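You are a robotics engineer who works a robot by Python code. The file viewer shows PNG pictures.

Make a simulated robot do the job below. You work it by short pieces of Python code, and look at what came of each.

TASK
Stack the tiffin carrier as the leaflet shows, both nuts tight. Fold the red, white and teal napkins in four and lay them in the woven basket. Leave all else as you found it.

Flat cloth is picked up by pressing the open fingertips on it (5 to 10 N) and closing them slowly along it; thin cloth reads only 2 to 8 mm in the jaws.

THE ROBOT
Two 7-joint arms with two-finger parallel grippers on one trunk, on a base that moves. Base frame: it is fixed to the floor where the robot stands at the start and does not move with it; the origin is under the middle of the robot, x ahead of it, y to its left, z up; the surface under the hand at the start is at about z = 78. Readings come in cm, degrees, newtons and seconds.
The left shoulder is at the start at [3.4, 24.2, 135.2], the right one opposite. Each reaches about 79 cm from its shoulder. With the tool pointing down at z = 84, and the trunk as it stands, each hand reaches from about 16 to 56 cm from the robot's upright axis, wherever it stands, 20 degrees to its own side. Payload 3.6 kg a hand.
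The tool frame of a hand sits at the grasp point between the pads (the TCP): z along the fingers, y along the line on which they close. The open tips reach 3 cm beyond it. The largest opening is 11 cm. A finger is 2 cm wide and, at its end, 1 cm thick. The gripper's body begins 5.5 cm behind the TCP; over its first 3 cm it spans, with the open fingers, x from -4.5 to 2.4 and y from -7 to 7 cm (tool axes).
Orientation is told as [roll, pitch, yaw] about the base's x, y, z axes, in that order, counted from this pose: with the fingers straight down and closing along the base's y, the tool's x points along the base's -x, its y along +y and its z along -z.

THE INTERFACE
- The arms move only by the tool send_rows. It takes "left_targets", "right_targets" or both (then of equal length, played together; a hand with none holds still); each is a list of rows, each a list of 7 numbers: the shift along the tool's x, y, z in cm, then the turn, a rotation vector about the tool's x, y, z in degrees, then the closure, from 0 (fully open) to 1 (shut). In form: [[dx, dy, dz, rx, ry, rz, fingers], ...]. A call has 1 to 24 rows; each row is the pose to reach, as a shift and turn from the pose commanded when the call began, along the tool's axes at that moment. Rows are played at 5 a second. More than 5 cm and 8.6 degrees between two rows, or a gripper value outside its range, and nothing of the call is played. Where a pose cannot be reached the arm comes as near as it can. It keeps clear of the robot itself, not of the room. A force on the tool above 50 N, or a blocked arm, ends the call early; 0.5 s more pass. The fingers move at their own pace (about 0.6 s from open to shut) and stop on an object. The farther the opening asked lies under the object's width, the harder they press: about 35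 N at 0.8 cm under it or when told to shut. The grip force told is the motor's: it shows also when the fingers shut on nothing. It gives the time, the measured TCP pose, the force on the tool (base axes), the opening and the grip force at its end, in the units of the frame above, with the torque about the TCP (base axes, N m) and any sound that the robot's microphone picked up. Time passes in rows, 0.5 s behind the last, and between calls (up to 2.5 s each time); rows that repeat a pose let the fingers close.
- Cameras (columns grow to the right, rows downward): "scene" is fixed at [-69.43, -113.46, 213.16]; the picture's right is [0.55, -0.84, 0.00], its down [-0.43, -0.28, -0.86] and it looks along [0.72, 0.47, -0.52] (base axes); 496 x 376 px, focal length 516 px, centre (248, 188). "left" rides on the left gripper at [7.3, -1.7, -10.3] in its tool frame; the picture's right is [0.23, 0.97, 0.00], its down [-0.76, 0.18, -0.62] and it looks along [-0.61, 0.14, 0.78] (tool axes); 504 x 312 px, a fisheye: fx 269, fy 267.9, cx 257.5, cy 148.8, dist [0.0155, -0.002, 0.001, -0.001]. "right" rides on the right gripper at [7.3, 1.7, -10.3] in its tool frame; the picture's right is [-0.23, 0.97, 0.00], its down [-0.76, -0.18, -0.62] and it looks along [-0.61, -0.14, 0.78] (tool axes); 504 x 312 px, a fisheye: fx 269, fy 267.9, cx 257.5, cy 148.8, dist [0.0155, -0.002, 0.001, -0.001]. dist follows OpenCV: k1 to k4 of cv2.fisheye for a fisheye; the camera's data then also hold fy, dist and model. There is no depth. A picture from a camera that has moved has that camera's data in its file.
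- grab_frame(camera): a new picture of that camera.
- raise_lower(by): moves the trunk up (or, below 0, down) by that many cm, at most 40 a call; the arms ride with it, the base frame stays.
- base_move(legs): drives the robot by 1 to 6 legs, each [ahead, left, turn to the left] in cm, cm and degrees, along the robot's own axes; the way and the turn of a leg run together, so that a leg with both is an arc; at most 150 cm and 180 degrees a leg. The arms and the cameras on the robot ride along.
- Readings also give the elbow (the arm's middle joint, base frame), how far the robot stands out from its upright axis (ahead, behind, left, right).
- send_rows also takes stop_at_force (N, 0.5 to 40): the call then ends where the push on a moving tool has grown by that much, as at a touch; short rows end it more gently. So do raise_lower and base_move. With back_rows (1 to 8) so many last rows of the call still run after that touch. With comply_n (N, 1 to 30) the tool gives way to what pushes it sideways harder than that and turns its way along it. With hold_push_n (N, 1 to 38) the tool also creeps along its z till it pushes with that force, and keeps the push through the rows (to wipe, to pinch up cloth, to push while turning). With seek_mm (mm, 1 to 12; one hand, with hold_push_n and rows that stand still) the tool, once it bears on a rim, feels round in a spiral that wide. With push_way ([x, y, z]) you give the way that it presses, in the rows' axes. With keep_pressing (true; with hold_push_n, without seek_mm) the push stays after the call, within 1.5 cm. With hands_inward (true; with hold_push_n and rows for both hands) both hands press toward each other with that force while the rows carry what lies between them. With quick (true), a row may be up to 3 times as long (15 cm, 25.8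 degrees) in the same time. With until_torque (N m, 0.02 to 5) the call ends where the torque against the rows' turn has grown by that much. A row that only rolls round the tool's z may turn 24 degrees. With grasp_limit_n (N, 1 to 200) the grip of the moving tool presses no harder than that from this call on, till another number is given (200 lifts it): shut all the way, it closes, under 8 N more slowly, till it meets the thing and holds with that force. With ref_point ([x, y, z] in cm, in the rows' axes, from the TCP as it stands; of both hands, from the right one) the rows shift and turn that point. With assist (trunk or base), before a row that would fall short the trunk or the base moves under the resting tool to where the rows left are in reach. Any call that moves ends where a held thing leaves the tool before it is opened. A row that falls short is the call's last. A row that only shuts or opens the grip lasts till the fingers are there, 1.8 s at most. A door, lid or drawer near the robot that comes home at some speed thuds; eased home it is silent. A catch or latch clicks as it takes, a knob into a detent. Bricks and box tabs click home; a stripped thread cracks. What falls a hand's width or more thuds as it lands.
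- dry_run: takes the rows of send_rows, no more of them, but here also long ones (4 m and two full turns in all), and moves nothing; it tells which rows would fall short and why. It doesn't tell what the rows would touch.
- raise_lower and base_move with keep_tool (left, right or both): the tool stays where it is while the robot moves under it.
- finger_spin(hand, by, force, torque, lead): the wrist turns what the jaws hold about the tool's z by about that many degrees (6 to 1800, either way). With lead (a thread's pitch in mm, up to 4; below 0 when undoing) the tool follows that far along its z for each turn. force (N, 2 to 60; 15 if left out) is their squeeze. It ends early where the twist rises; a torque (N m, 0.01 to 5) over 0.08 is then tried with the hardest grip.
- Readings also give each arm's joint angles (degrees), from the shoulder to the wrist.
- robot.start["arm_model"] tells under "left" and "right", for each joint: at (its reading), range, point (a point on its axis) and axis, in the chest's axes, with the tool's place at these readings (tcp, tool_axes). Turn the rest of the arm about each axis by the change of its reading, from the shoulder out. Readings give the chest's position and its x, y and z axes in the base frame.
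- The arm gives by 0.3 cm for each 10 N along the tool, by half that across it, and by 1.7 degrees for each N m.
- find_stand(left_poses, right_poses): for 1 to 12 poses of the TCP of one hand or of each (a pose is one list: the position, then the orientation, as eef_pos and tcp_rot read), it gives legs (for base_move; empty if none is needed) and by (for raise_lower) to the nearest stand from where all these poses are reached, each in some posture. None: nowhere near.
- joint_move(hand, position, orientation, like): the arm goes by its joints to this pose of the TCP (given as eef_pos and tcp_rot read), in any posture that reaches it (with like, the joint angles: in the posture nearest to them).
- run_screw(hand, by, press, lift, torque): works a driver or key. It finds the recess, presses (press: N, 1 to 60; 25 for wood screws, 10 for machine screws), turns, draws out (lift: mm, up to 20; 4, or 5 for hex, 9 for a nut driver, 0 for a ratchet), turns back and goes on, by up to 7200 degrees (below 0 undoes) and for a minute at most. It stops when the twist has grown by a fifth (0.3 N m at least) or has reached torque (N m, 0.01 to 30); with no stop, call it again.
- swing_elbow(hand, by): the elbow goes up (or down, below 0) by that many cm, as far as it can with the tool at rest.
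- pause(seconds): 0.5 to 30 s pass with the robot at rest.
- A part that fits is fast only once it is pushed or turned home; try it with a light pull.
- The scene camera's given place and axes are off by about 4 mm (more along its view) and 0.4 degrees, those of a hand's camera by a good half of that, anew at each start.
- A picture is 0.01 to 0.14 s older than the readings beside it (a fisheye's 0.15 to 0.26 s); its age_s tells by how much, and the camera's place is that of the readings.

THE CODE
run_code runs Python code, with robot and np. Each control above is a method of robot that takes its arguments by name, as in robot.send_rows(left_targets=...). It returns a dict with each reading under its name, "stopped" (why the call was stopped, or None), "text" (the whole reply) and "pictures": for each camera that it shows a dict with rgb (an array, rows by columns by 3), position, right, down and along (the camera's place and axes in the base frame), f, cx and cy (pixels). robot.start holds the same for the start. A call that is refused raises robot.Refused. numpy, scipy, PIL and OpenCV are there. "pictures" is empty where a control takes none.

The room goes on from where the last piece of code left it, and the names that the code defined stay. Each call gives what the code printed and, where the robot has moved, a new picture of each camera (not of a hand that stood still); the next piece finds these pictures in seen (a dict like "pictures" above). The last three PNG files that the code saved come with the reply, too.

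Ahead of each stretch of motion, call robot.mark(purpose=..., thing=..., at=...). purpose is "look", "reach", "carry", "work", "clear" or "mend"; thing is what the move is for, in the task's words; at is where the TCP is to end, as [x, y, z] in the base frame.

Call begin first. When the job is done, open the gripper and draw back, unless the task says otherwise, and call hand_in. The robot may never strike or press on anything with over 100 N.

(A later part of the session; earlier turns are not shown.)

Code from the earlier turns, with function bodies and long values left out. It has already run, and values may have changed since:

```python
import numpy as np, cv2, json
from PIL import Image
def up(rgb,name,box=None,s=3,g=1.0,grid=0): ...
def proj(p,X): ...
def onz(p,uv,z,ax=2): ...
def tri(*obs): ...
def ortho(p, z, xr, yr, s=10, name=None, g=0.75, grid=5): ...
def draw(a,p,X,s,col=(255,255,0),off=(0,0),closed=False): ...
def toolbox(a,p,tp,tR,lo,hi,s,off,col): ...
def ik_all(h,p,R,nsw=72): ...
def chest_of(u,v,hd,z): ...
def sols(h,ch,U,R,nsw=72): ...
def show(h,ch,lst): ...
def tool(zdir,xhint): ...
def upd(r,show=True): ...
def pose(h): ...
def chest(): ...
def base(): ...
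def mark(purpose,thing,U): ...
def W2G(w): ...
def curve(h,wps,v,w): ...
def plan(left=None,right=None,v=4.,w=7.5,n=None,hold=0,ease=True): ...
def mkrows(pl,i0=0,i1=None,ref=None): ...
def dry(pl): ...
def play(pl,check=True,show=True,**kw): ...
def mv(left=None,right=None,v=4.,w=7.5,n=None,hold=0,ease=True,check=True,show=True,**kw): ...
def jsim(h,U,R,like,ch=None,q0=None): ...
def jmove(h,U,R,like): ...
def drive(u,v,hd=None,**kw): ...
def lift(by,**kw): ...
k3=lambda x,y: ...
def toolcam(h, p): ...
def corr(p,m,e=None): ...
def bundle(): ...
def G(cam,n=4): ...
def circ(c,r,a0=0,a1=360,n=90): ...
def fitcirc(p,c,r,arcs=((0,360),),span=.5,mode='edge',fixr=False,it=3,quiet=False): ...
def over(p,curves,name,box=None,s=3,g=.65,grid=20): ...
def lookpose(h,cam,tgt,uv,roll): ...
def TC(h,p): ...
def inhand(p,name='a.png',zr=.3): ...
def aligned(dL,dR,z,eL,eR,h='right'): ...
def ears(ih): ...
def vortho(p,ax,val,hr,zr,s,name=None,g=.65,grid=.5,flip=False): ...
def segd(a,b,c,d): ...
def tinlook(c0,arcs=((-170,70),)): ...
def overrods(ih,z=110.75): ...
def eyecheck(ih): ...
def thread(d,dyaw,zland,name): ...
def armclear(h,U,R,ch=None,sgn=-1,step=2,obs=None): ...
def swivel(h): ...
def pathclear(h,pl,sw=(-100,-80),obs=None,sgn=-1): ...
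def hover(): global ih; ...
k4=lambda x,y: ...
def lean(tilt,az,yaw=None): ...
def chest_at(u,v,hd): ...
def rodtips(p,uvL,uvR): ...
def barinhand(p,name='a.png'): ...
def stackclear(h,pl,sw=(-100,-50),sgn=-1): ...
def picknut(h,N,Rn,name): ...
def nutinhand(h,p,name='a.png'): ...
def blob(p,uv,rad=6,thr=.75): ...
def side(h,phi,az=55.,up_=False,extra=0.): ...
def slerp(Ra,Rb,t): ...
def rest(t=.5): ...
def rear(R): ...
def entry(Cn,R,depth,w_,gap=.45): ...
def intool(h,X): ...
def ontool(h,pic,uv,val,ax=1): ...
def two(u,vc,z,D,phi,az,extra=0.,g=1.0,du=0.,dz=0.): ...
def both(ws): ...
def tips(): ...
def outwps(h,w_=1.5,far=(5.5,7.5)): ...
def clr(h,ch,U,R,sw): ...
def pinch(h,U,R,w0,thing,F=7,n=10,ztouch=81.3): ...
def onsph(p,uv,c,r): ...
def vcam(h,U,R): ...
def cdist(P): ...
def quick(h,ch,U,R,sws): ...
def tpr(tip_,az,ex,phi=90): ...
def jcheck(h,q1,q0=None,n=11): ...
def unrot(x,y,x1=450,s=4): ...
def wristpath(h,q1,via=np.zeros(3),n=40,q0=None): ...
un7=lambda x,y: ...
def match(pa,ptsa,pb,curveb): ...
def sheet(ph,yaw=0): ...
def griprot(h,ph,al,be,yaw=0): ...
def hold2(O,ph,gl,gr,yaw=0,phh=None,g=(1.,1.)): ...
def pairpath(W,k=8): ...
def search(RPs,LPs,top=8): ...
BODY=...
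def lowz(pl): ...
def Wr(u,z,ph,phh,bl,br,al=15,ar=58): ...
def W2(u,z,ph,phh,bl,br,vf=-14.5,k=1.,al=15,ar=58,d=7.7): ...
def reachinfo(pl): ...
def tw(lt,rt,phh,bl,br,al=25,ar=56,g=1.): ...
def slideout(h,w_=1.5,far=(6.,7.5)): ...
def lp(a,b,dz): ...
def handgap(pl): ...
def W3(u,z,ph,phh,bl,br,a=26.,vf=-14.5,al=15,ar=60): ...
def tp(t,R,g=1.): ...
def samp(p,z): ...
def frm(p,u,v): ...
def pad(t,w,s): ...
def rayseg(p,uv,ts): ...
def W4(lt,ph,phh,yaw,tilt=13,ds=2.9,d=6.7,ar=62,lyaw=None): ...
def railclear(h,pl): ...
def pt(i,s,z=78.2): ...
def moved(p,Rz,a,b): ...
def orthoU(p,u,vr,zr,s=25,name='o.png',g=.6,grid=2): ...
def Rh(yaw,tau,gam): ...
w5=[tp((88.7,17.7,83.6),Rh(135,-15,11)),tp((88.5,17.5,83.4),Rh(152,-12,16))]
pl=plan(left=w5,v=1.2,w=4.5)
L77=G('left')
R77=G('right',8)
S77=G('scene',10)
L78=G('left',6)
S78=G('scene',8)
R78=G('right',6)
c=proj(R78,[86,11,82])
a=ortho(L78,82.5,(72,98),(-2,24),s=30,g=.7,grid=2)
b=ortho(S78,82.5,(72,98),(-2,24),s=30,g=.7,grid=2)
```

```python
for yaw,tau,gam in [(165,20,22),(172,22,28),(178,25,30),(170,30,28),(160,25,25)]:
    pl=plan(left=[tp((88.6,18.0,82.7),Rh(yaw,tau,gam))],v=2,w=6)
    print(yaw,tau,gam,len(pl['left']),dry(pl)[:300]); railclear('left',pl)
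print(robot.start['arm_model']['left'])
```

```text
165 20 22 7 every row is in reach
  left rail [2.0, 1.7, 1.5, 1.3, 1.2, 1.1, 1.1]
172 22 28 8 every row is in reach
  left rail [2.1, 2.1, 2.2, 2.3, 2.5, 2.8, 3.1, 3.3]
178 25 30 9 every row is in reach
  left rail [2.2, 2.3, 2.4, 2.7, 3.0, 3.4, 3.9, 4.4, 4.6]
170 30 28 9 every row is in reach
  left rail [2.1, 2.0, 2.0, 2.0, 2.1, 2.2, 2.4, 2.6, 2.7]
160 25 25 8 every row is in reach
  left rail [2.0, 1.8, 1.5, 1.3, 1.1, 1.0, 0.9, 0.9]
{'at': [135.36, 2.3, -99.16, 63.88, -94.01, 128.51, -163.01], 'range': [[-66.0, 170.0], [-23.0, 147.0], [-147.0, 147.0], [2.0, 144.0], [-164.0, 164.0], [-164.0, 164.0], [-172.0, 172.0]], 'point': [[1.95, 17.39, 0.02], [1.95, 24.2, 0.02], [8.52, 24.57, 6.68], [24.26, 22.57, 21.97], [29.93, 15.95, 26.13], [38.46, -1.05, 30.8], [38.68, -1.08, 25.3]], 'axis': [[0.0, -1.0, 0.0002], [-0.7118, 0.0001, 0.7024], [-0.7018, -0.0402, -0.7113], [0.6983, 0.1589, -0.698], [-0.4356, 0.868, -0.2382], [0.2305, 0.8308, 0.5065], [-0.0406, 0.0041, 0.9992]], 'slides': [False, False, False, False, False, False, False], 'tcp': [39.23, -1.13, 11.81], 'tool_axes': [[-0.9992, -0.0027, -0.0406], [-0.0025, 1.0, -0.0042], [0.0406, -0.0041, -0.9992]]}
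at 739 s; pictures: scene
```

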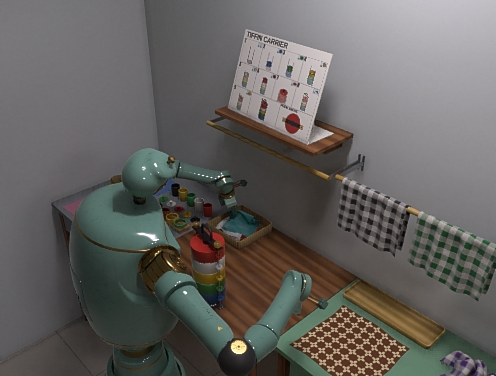

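```python
print(BODY.min(0),BODY.max(0),len(BODY))
bb=np.array([[x,y,z] for x in(-4.5,-2.4,0,2.4) for y in np.linspace(-7,7,15) for z in(-5.5,-7,-8.5,-11) if not(x<-3 and abs(y)>2)])
def cupgap(U,R):
    P=U+bb@R.T; d=np.hypot(np.clip(np.hypot(P[:,0]-84,P[:,1]-28.5)-3.5,0,None),np.clip(P[:,2]-85,0,None)); i=d.argmin(); return d[i].round(1),P[i].round(1),P[:,2].min().round(1)
for yaw,tau,gam in [(152,-12,16),(172,22,28),(172,15,26),(172,12,26),(175,10,26)]:
    U,R,g=tp((88.6,18.0,82.8),Rh(yaw,tau,gam)); print(yaw,tau,gam,cupgap(U,R),(U-19*R[:,2]).round(1))
c=proj(S78,[82,30,83]); b=(int(c[0])-50,int(c[1])-45,int(c[0])+50,int(c[1])+30)
up(S78['rgb'],'b.png',b,10,.7,grid=10)
```

```text
[ -4.5  -7.  -13. ] [ 9.5  7.  -5.5] 20
152 -12 16 (np.float64(6.1), array([83. , 21.6, 90. ]), np.float64(88.7)) [ 81.2  17.  103.5]
172 22 28 (np.float64(1.1), array([83.8, 27.6, 86.1]), np.float64(86.1)) [ 79.4  26.6 100.8]
172 15 26 (np.float64(2.4), array([84. , 27.2, 87.4]), np.float64(87.4)) [ 79.8  24.4 101.9]
172 12 26 (np.float64(2.8), array([83.9, 27. , 87.8]), np.float64(87.8)) [ 79.6  23.4 102.1]
175 10 26 (np.float64(3.1), array([83.4, 26.5, 88.1]), np.float64(88.0)) [ 79.3  22.3 102.3]
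at 739 s; pictures: b.png
```

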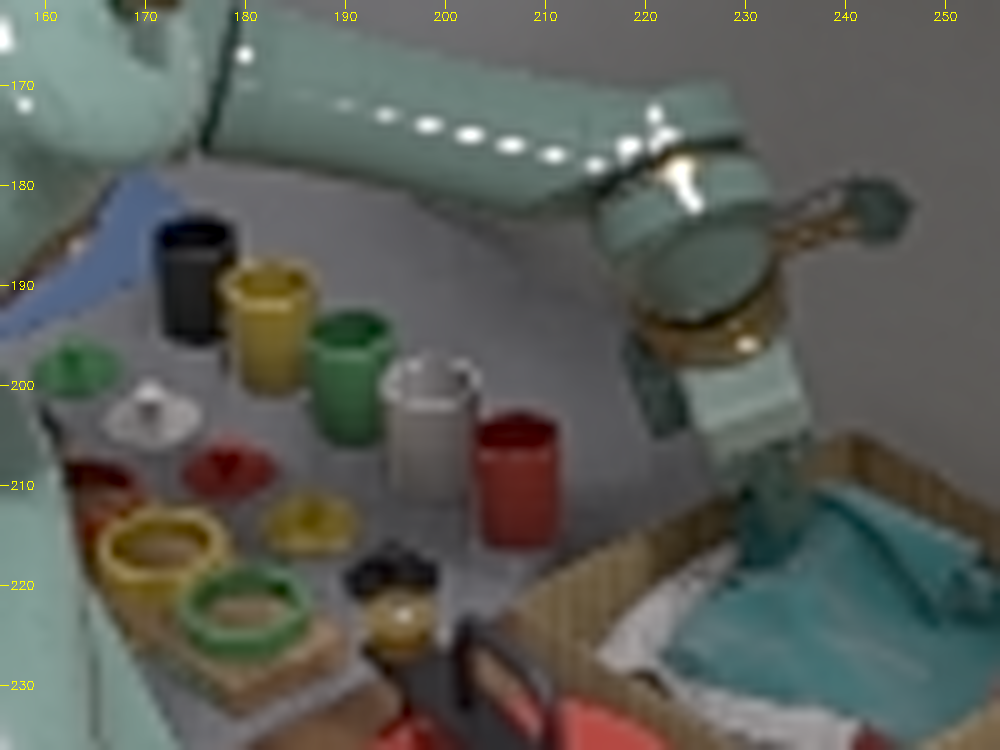

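```python
U,R,g=tp((88.5,18.0,82.8),Rh(174,14,27))
pl=plan(left=[(U,R,g)],v=2,w=6); railclear('left',pl)
mark('carry','teal napkin',U)
r=play(pl,stop_at_force=8)
L79=G('left',6); S79=G('scene',8); R79=G('right',6)
def views(L,S,R_=None,z=82.0):
    up(L['rgb'],'a.png',None,2.4,.7,grid=40)
    a=ortho(L,z,(72,98),(-2,24),s=28,g=.7,grid=2); b=ortho(S,z,(72,98),(-2,24),s=28,g=.7,grid=2)
    Image.fromarray(np.hstack([a,b])).save('b.png')
    c=proj(S,[86,11,82]); bx=(int(c[0])-40,int(c[1])-35,int(c[0])+40,int(c[1])+30); a=up(S['rgb'],'c.png',bx,10,.7,grid=10)
    if R_ is not None:
        c=proj(R_,[86,11,82]); bx=(int(c[0])-40,int(c[1])-48,int(c[0])+40,int(c[1])+44); b=up(R_['rgb'],'c.png',bx,7,.7,grid=10)
        H=max(a.shape[0],b.shape[0]); pad=lambda x:np.pad(x,((0,H-x.shape[0]),(0,0),(0,0)))
        Image.fromarray(np.hstack([pad(a),pad(b)])).save('c.png')
views(L79,S79,R79)
```

```text
left rail [2.2, 2.3, 2.4, 2.7, 3.0, 3.4, 3.6]
t=741.3 stopped=None
 l p[87.26 18.78 85.36] rpy[  15.6   26.2 -179. ] F[ 0.5 -0.7 -0.2] M[ 0.09  0.05 -0.02] w0.25 g33 q[  63   65  -75   77 -111   47   14] e[ 54  35 112]
 r p[ 52.39 -49.9  100.19] rpy[-35.3  -4.1 124.2] F[-0.  -0.4  0.2] M[0.05 0.01 0.03] w1.55 g0 q[ 50  76 -45 118 114 -71 -88] e[ 16 -64 115]
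 {"left joints allow a turn about the tool's z of": [190.0, -160.0]}
at 741 s; pictures: scene, left, a.png, b.png, c.png
```

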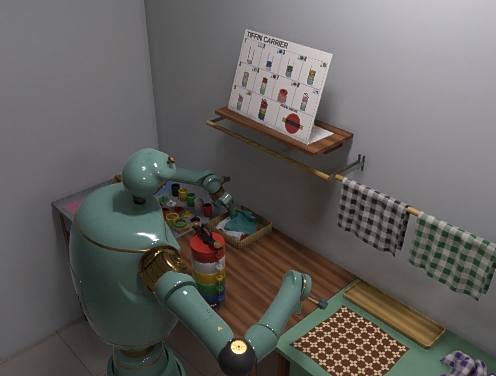

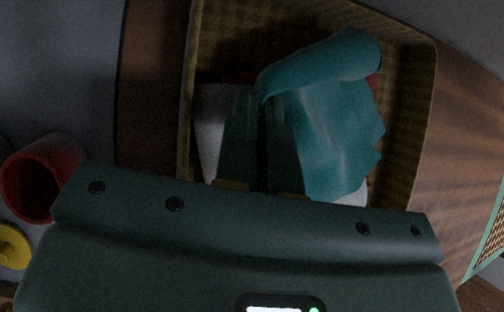

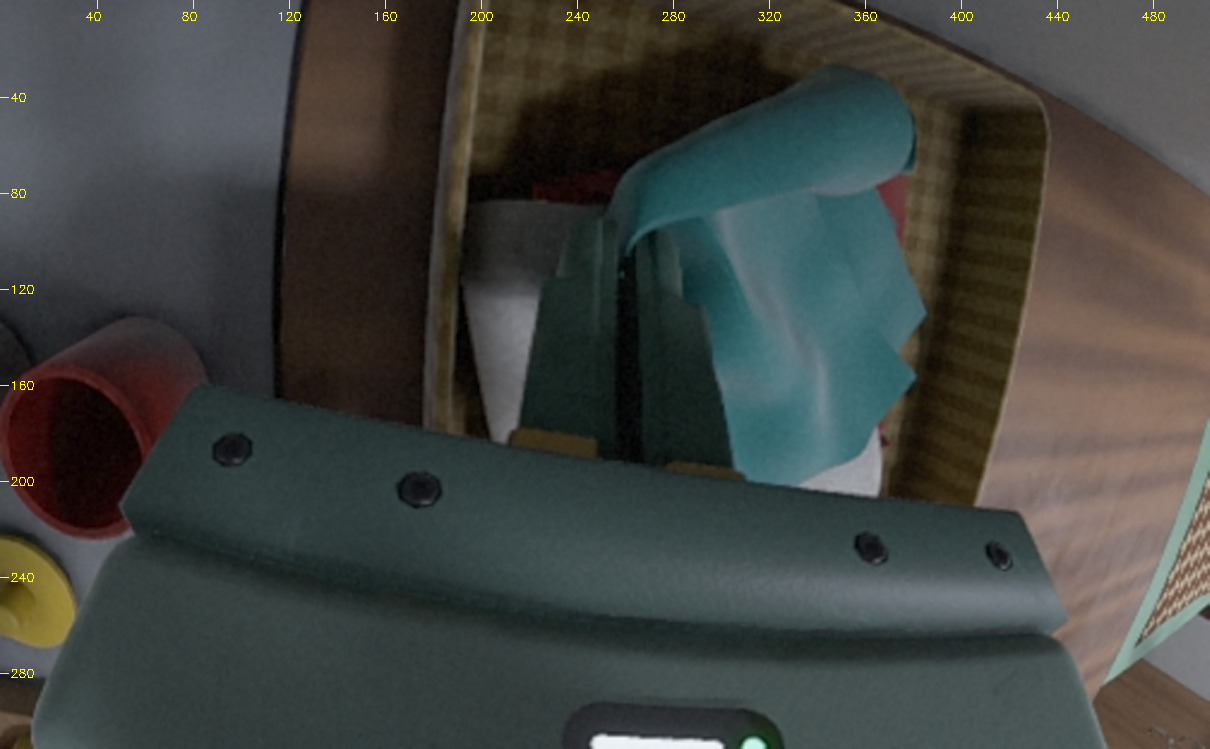

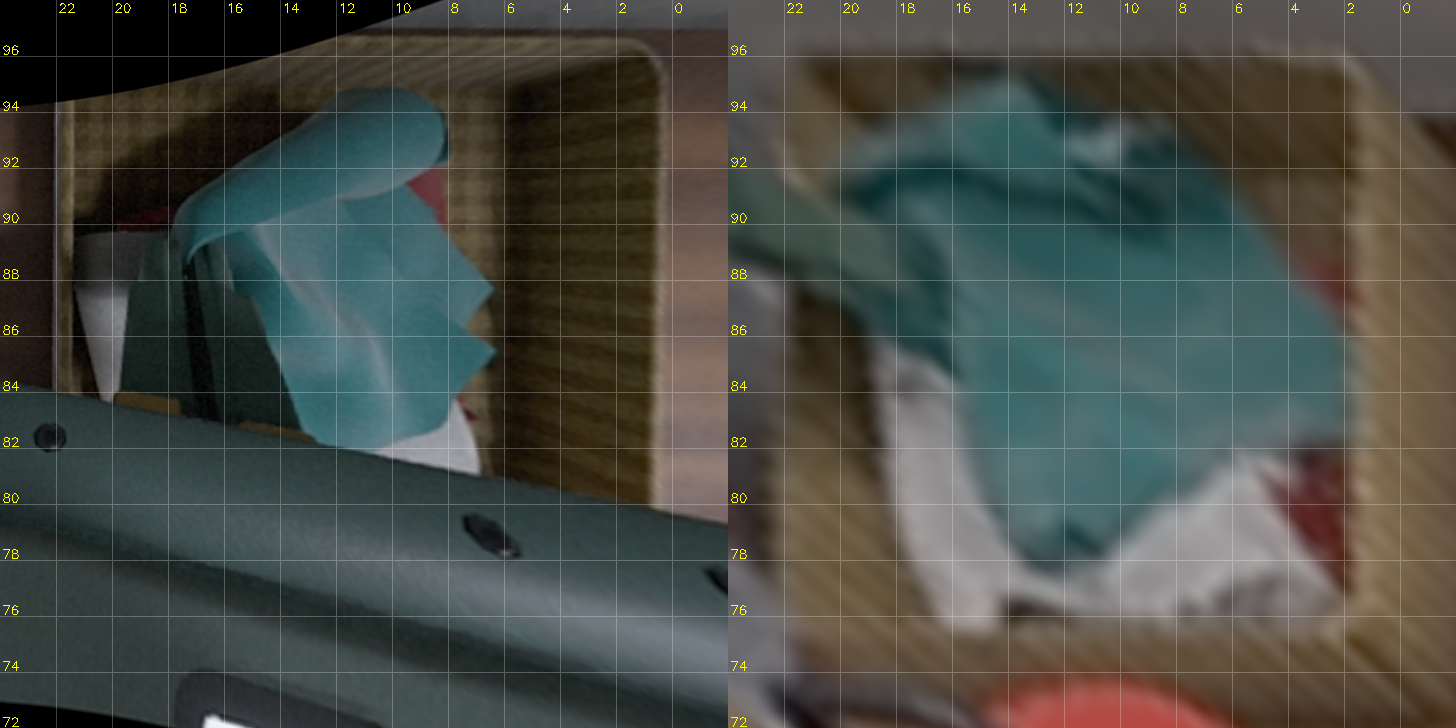

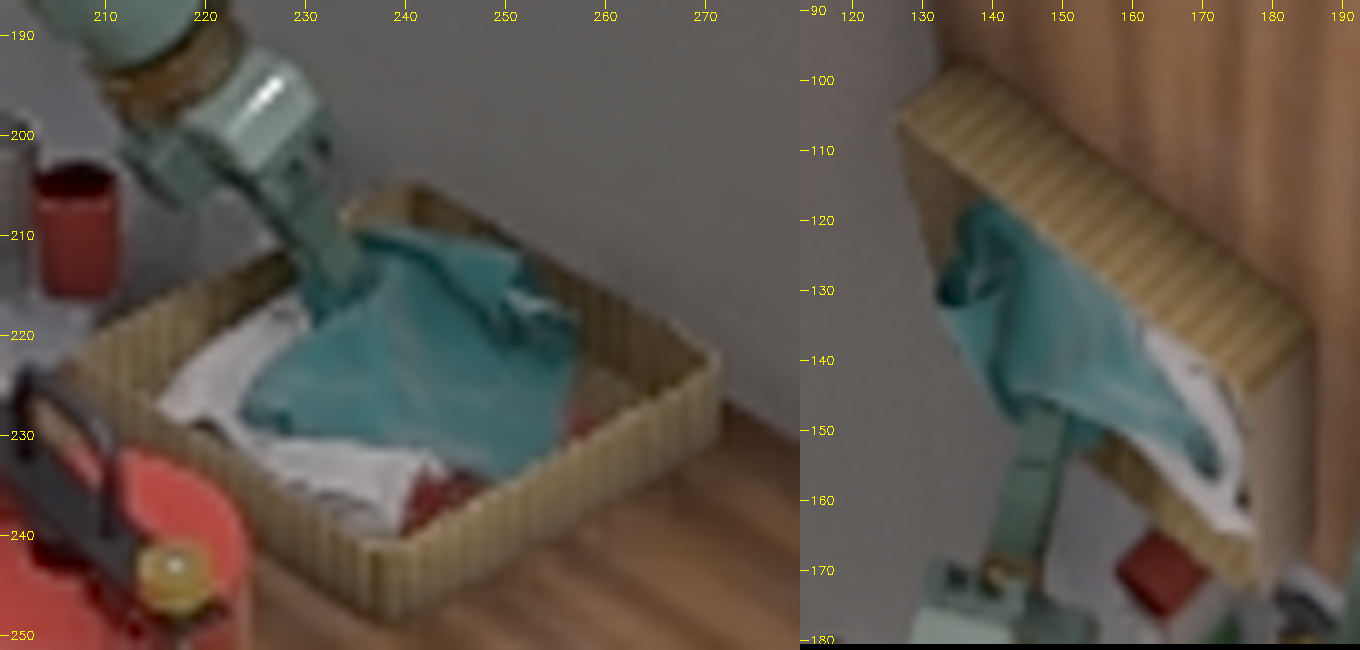

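```python
names=[n for n in ['S72','S73','S74','S75','S76','S77','S79'] if n in globals()]; print(names)
ims=[]
for n in names[-6:]:
    a=ortho(globals()[n],81.0,(70,100),(-4,26),s=17,g=.7,grid=5); cv2.putText(a,n,(200,500),0,.9,(255,255,255),2); ims.append(a)
while len(ims)<6: ims.append(ims[0]*0)
Image.fromarray(np.vstack([np.hstack(ims[:3]),np.hstack(ims[3:])])).save('a.png')
names=[n for n in ['L72','L73','L74','L75','L76','L77','L79'] if n in globals()]; print(names)
ims=[]
for n in names[-6:]:
    a=ortho(globals()[n],81.0,(70,100),(-4,26),s=17,g=.65,grid=5); cv2.putText(a,n,(200,500),0,.9,(255,255,255),2); ims.append(a); print(n,np.round(globals()[n]['position'],1))
while len(ims)<6: ims.append(ims[0]*0)
Image.fromarray(np.vstack([np.hstack(ims[:3]),np.hstack(ims[3:])])).save('b.png')
```

```text
['S72', 'S73', 'S74', 'S75', 'S76', 'S77', 'S79']
['L72', 'L73', 'L74', 'L75', 'L76', 'L77', 'L79']
L73 [ 69.9 -31.7 108.2]
L74 [ 76.5 -10.5  94.5]
L75 [ 86.5   5.6 100.8]
L76 [89.5 12.  97. ]
L77 [90.9 14.6 98.2]
L79 [89.6 23.1 97.1]
at 741 s; pictures: a.png, b.png
```

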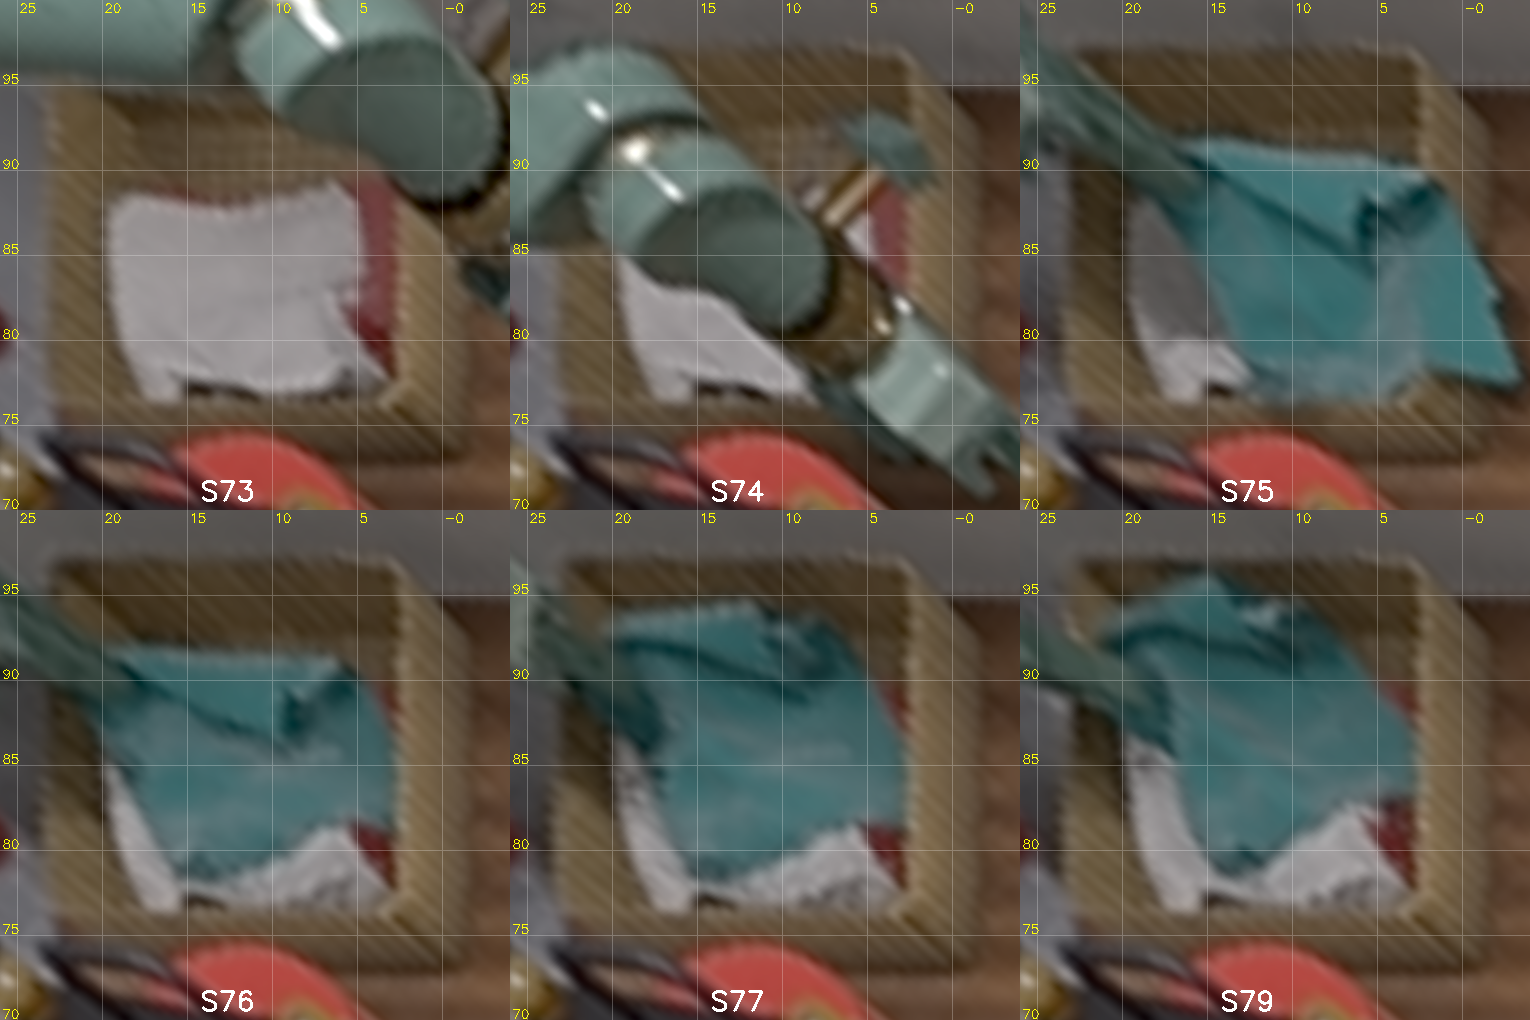

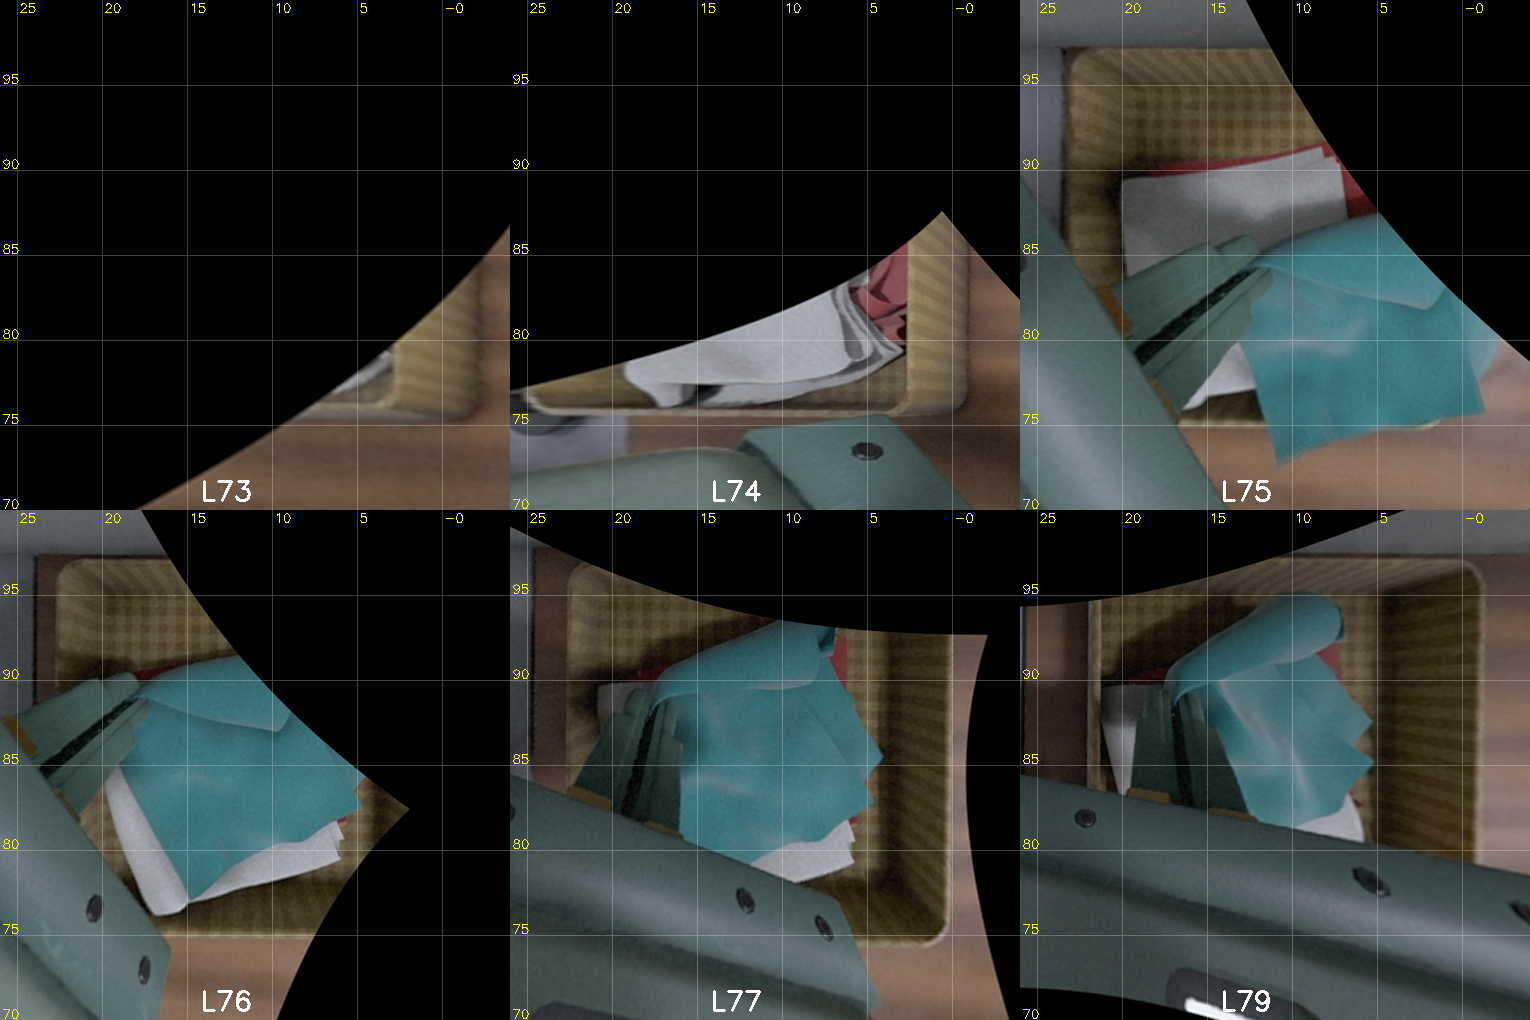

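```python
p,R=pose('left'); t0=p+3*R[:,2]; g=W2G(2.0)
R2=Rh(198,0,36)
wp=[(p-.15*R[:,2],R,g)]
pl0=plan(left=wp,n=3,ease=False)
wp=[(p-2.8*R[:,2],R,g),tp((86.3,15.5,87.3),slerp(R,R2,.55),g),tp((85.8,10.8,86.8),R2,g)]
pl=plan(left=wp,v=2.2,w=6)
pl={'left':pl0['left']+pl['left']}
print(len(pl['left']),dry(pl)); railclear('left',pl); print([cupgap(U,R)[0] for U,R,g in pl['left']]); stackclear('left',pl,(70,100),0); print([round(x[2],2) for x in pl['left']])
```

```text
11 every row is in reach
  left rail [3.6, 3.6, 3.6, 4.2, 5.1, 6.3, 7.0, 7.5, 7.9, 8.3, 8.4]
[np.float64(2.4), np.float64(2.5), np.float64(2.5), np.float64(3.6), np.float64(5.1), np.float64(6.4), np.float64(7.8), np.float64(9.2), np.float64(10.8), np.float64(12.6), np.float64(13.3)]
  arm/wrist/body: 20.3/34.3/34.7 20.3/34.3/34.7 20.3/34.3/34.7 20.5/34.2/34.6 20.6/33.5/34.0 20.6/30.9/32.4 20.5/28.0/30.5 20.4/25.3/28.8 20.1/22.8/27.4 19.6/20.0/25.8 19.3/19.0/25.1
[0.94, 0.88, 0.82, 0.92, 0.82, 0.82, 0.82, 0.82, 0.82, 0.82, 0.82]
at 741 s; pictures: scene
```

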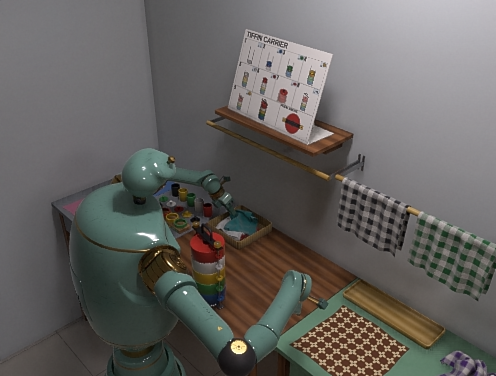

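```python
pl={'left':[(U,R_,g) for U,R_,_ in pl['left']]}
mark('clear','teal napkin',pl['left'][-1][0])
r=play(pl)
L80=G('left',6); S80=G('scene',8); R80=G('right',6)
views(L80,S80,R80)
```

```text
t=744.5 stopped=None
 l p[84.11 10.26 89.26] rpy[   0.2   36.2 -162. ] F[ 0.1 -0.9 -0.6] M[ 0.09 -0.03  0.05] w1.95 g0 q[  84   56  -99   98 -164   82   72] e[ 59  30 115]
 r p[ 52.38 -49.87 100.15] rpy[-35.3  -4.2 124.3] F[ 0.1 -0.3 -0.2] M[ 0.06 -0.01  0.03] w1.55 g0 q[ 50  76 -45 118 114 -71 -88] e[ 16 -64 115]
 {"left joints allow a turn about the tool's z of": [270.0, -100.0]}
at 744 s; pictures: scene, left, a.png, b.png, c.png
```

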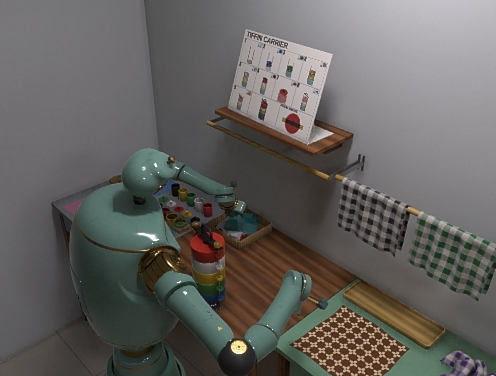

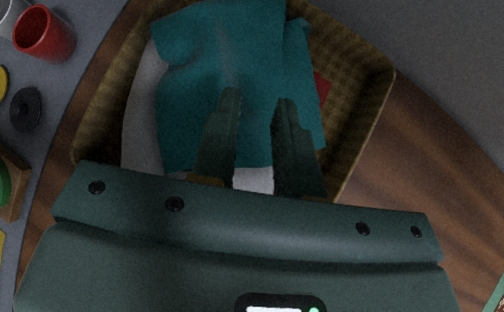

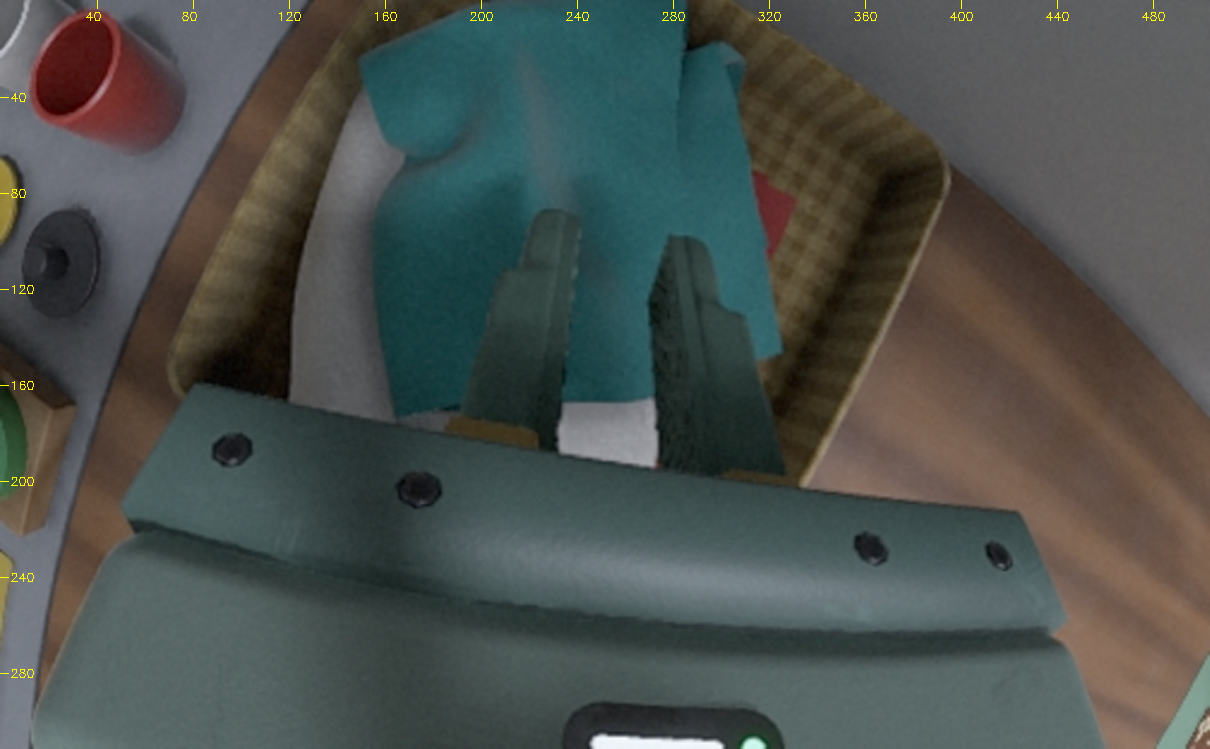

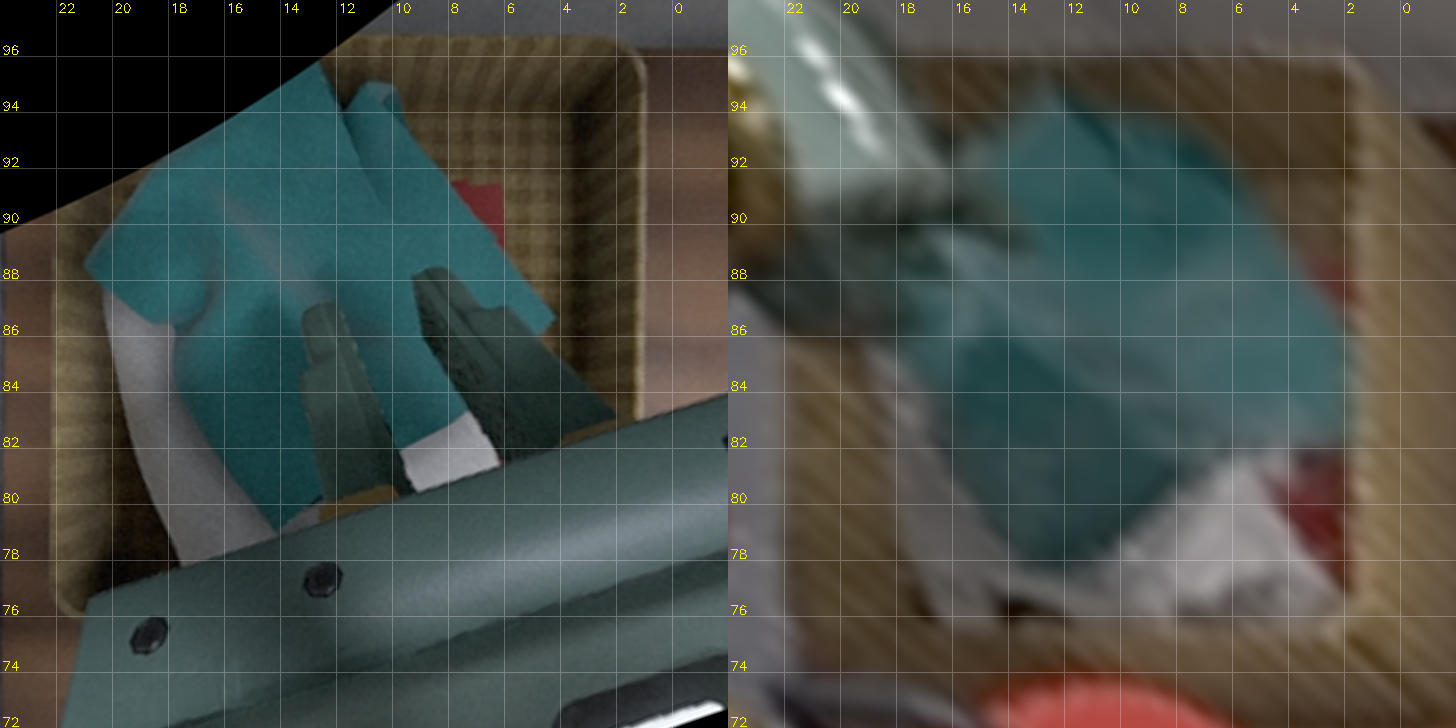

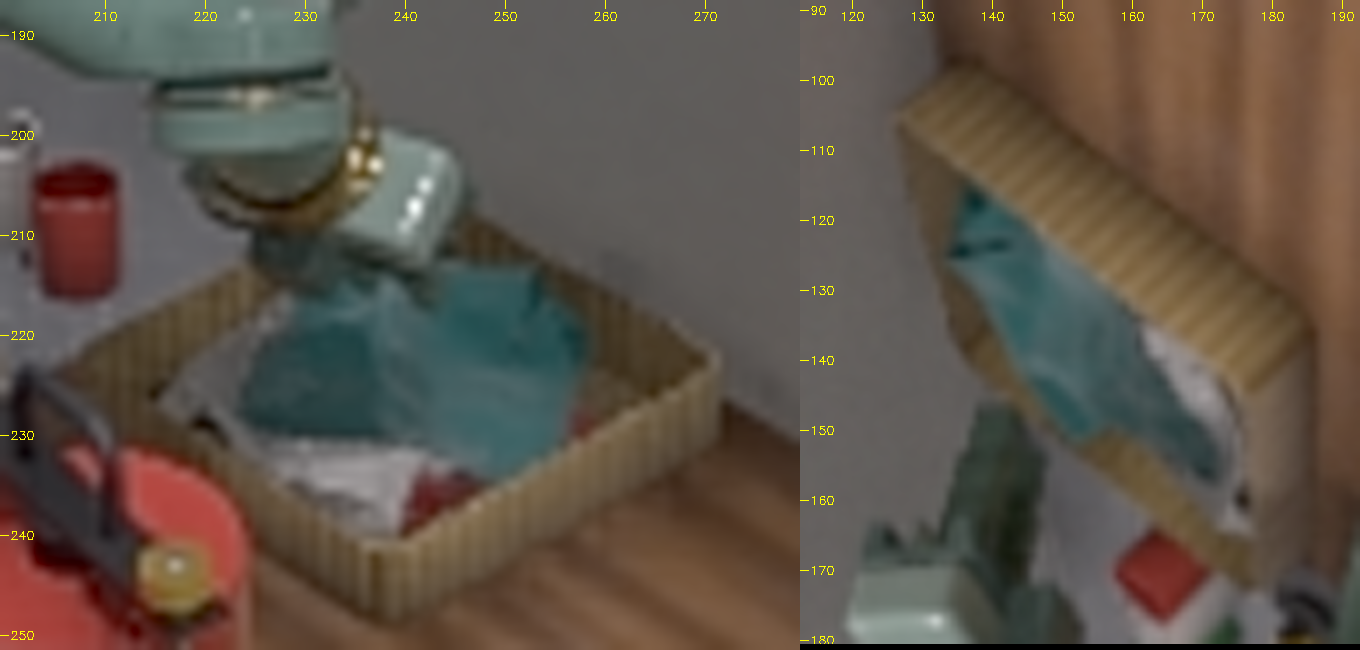

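```python
L80=G('left',12)
def enh(p,box,s,name,lo=None,hi=None,ch=(1,2),grid=20):
    a=np.asarray(p['rgb']).astype(np.float32)[...,list(ch)].mean(-1); c=a[box[1]:box[3],box[0]:box[2]]
    lo=np.percentile(c,8) if lo is None else lo; hi=np.percentile(c,96) if hi is None else hi
    a=np.clip((a-lo)/(hi-lo),0,1)*255
    return up(np.repeat(a[...,None],3,-1),name,box,s,1,grid)
enh(L80,(130,0,360,200),5,'a.png',40,100)
up(L80['rgb'],'b.png',(130,0,360,200),5,.6,20)
for nm,uv in dict(C=(150,25),A=(165,172),inO=(324,146),inE=(309,25),topE=(285,0),top2=(282,50)).items():
    print(nm,[onz(L80,np.array(uv,float),z).round(1).tolist() for z in (79.5,81,82.5)])
print(tri((L80,np.array([324,146.])),(L79,np.array([385,131.]))))
```

```text
C [[89.1, 22.1, 79.5], [88.7, 21.4, 81.0], [88.4, 20.7, 82.5]]
A [[78.6, 14.5, 79.5], [78.9, 14.3, 81.0], [79.3, 14.1, 82.5]]
inO [[87.0, 3.3, 79.5], [86.8, 3.9, 81.0], [86.6, 4.5, 82.5]]
inE [[96.3, 9.7, 79.5], [95.4, 9.9, 81.0], [94.6, 10.0, 82.5]]
topE [[97.3, 12.8, 79.5], [96.4, 12.7, 81.0], [95.5, 12.7, 82.5]]
top2 [[92.6, 10.7, 79.5], [92.0, 10.8, 81.0], [91.4, 10.9, 82.5]]
(array([87.17,  3.08, 78.92]), [[0.5, -0.4], [-0.4, 0.5]])
at 744 s; pictures: a.png, b.png
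```

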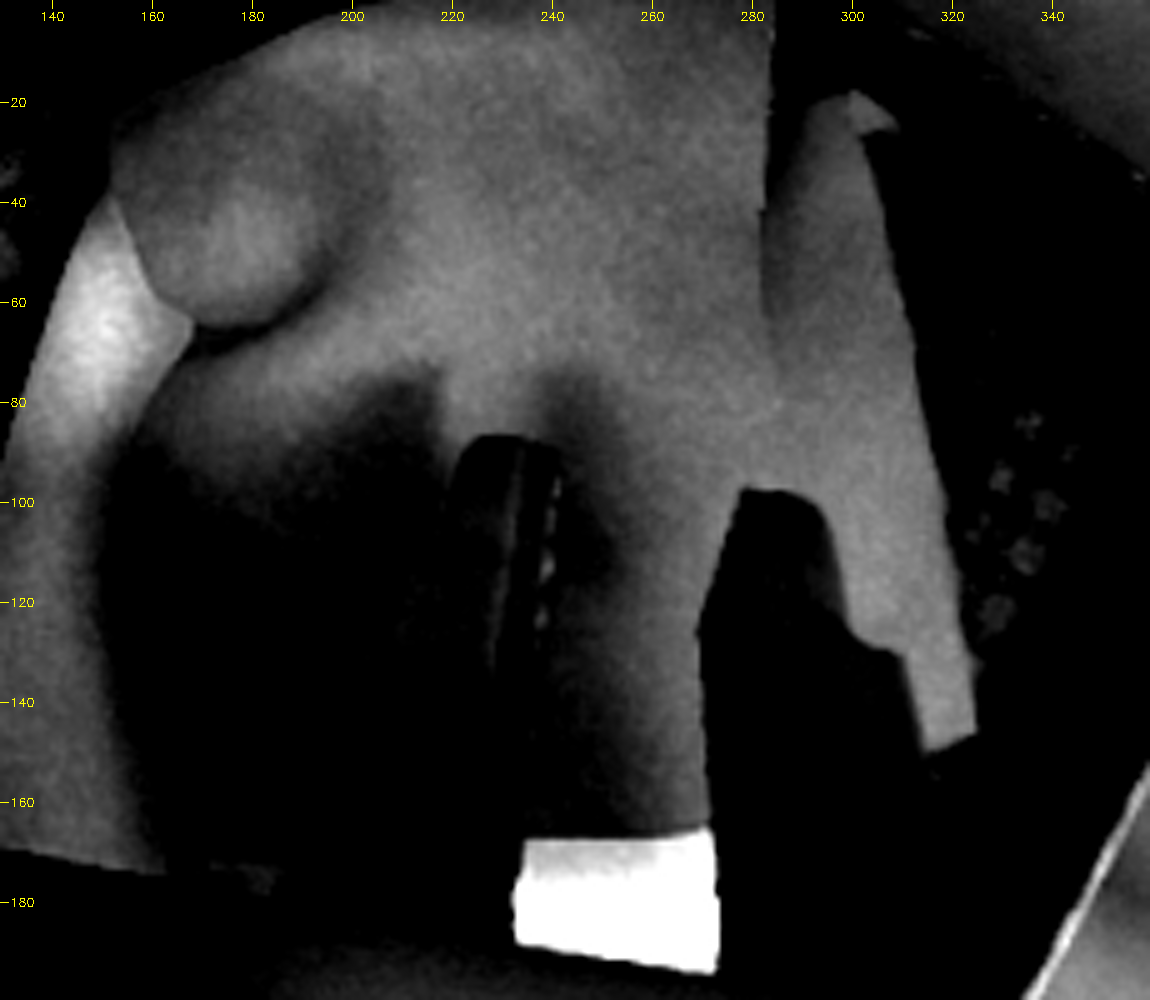

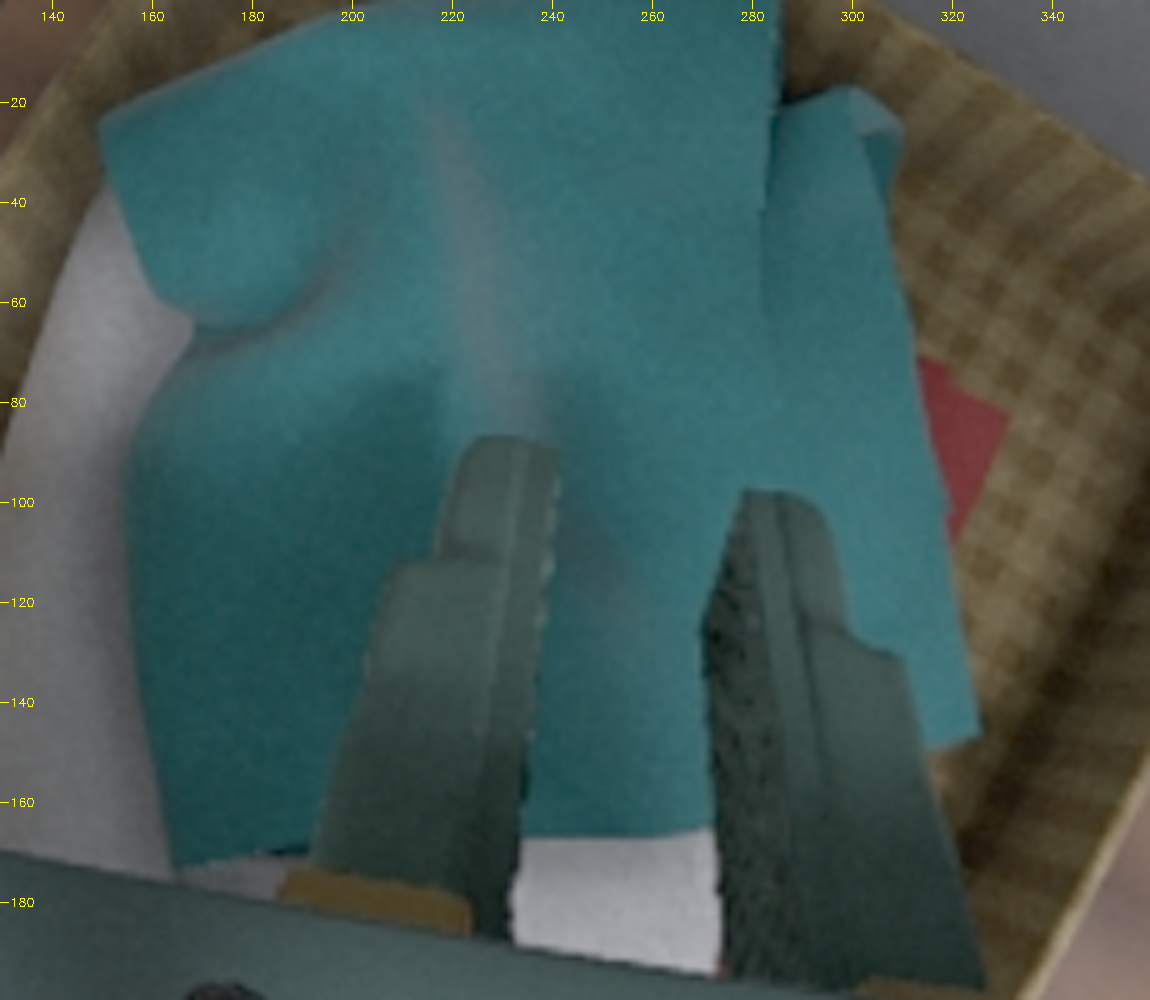

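```python
import re
keys=sorted([k for k in globals() if re.fullmatch(r'[LRS]\d+[a-z]?',k) and isinstance(globals()[k],dict) and 'rgb' in globals()[k] and int(re.findall(r'\d+',k)[0])>=60],key=lambda k:(int(re.findall(r'\d+',k)[0]),k)); print(keys)
def sheet(ks,name,cols=4,s=.78):
    ims=[]
    for k in ks:
        a=np.asarray(globals()[k]['rgb'])
        if k[0]=='S': a=cv2.resize(a[170:326,150:402],(504,312),interpolation=cv2.INTER_CUBIC)
        a=cv2.resize(a,None,fx=s,fy=s,interpolation=cv2.INTER_AREA).astype(np.float32); a=np.ascontiguousarray((np.clip(a/255,0,1)**.7*255).astype(np.uint8)); cv2.putText(a,k,(5,20),0,.7,(255,255,0),2); ims.append(a)
    while len(ims)%cols: ims.append(ims[0]*0)
    Image.fromarray(np.vstack([np.hstack(ims[i:i+cols]) for i in range(0,len(ims),cols)])).save(name)
sheet([k for k in keys if k[0]=='L'][:20],'a.png'); sheet([k for k in keys if k[0]=='R'][:20],'b.png'); sheet([k for k in keys if k[0]=='S'][:20],'c.png')
```

```text
['L60', 'R60', 'S60', 'L61', 'R61', 'S61', 'L62', 'R62', 'S62', 'L63', 'R63', 'L64', 'R64', 'S64', 'L65', 'R65', 'L66', 'R66', 'L67', 'L68', 'R68', 'S68', 'L69', 'R69', 'S69', 'L70', 'R70', 'S70', 'L71', 'R71', 'S71', 'L72', 'R72', 'S72', 'L73', 'R73', 'S73', 'L74', 'R74', 'S74', 'L75', 'R75', 'S75', 'L76', 'R76', 'S76', 'L77', 'R77', 'S77', 'L78', 'R78', 'S78', 'L79', 'R79', 'S79', 'L80', 'R80', 'S80']
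at 744 s; pictures: a.png, b.png, c.png
```

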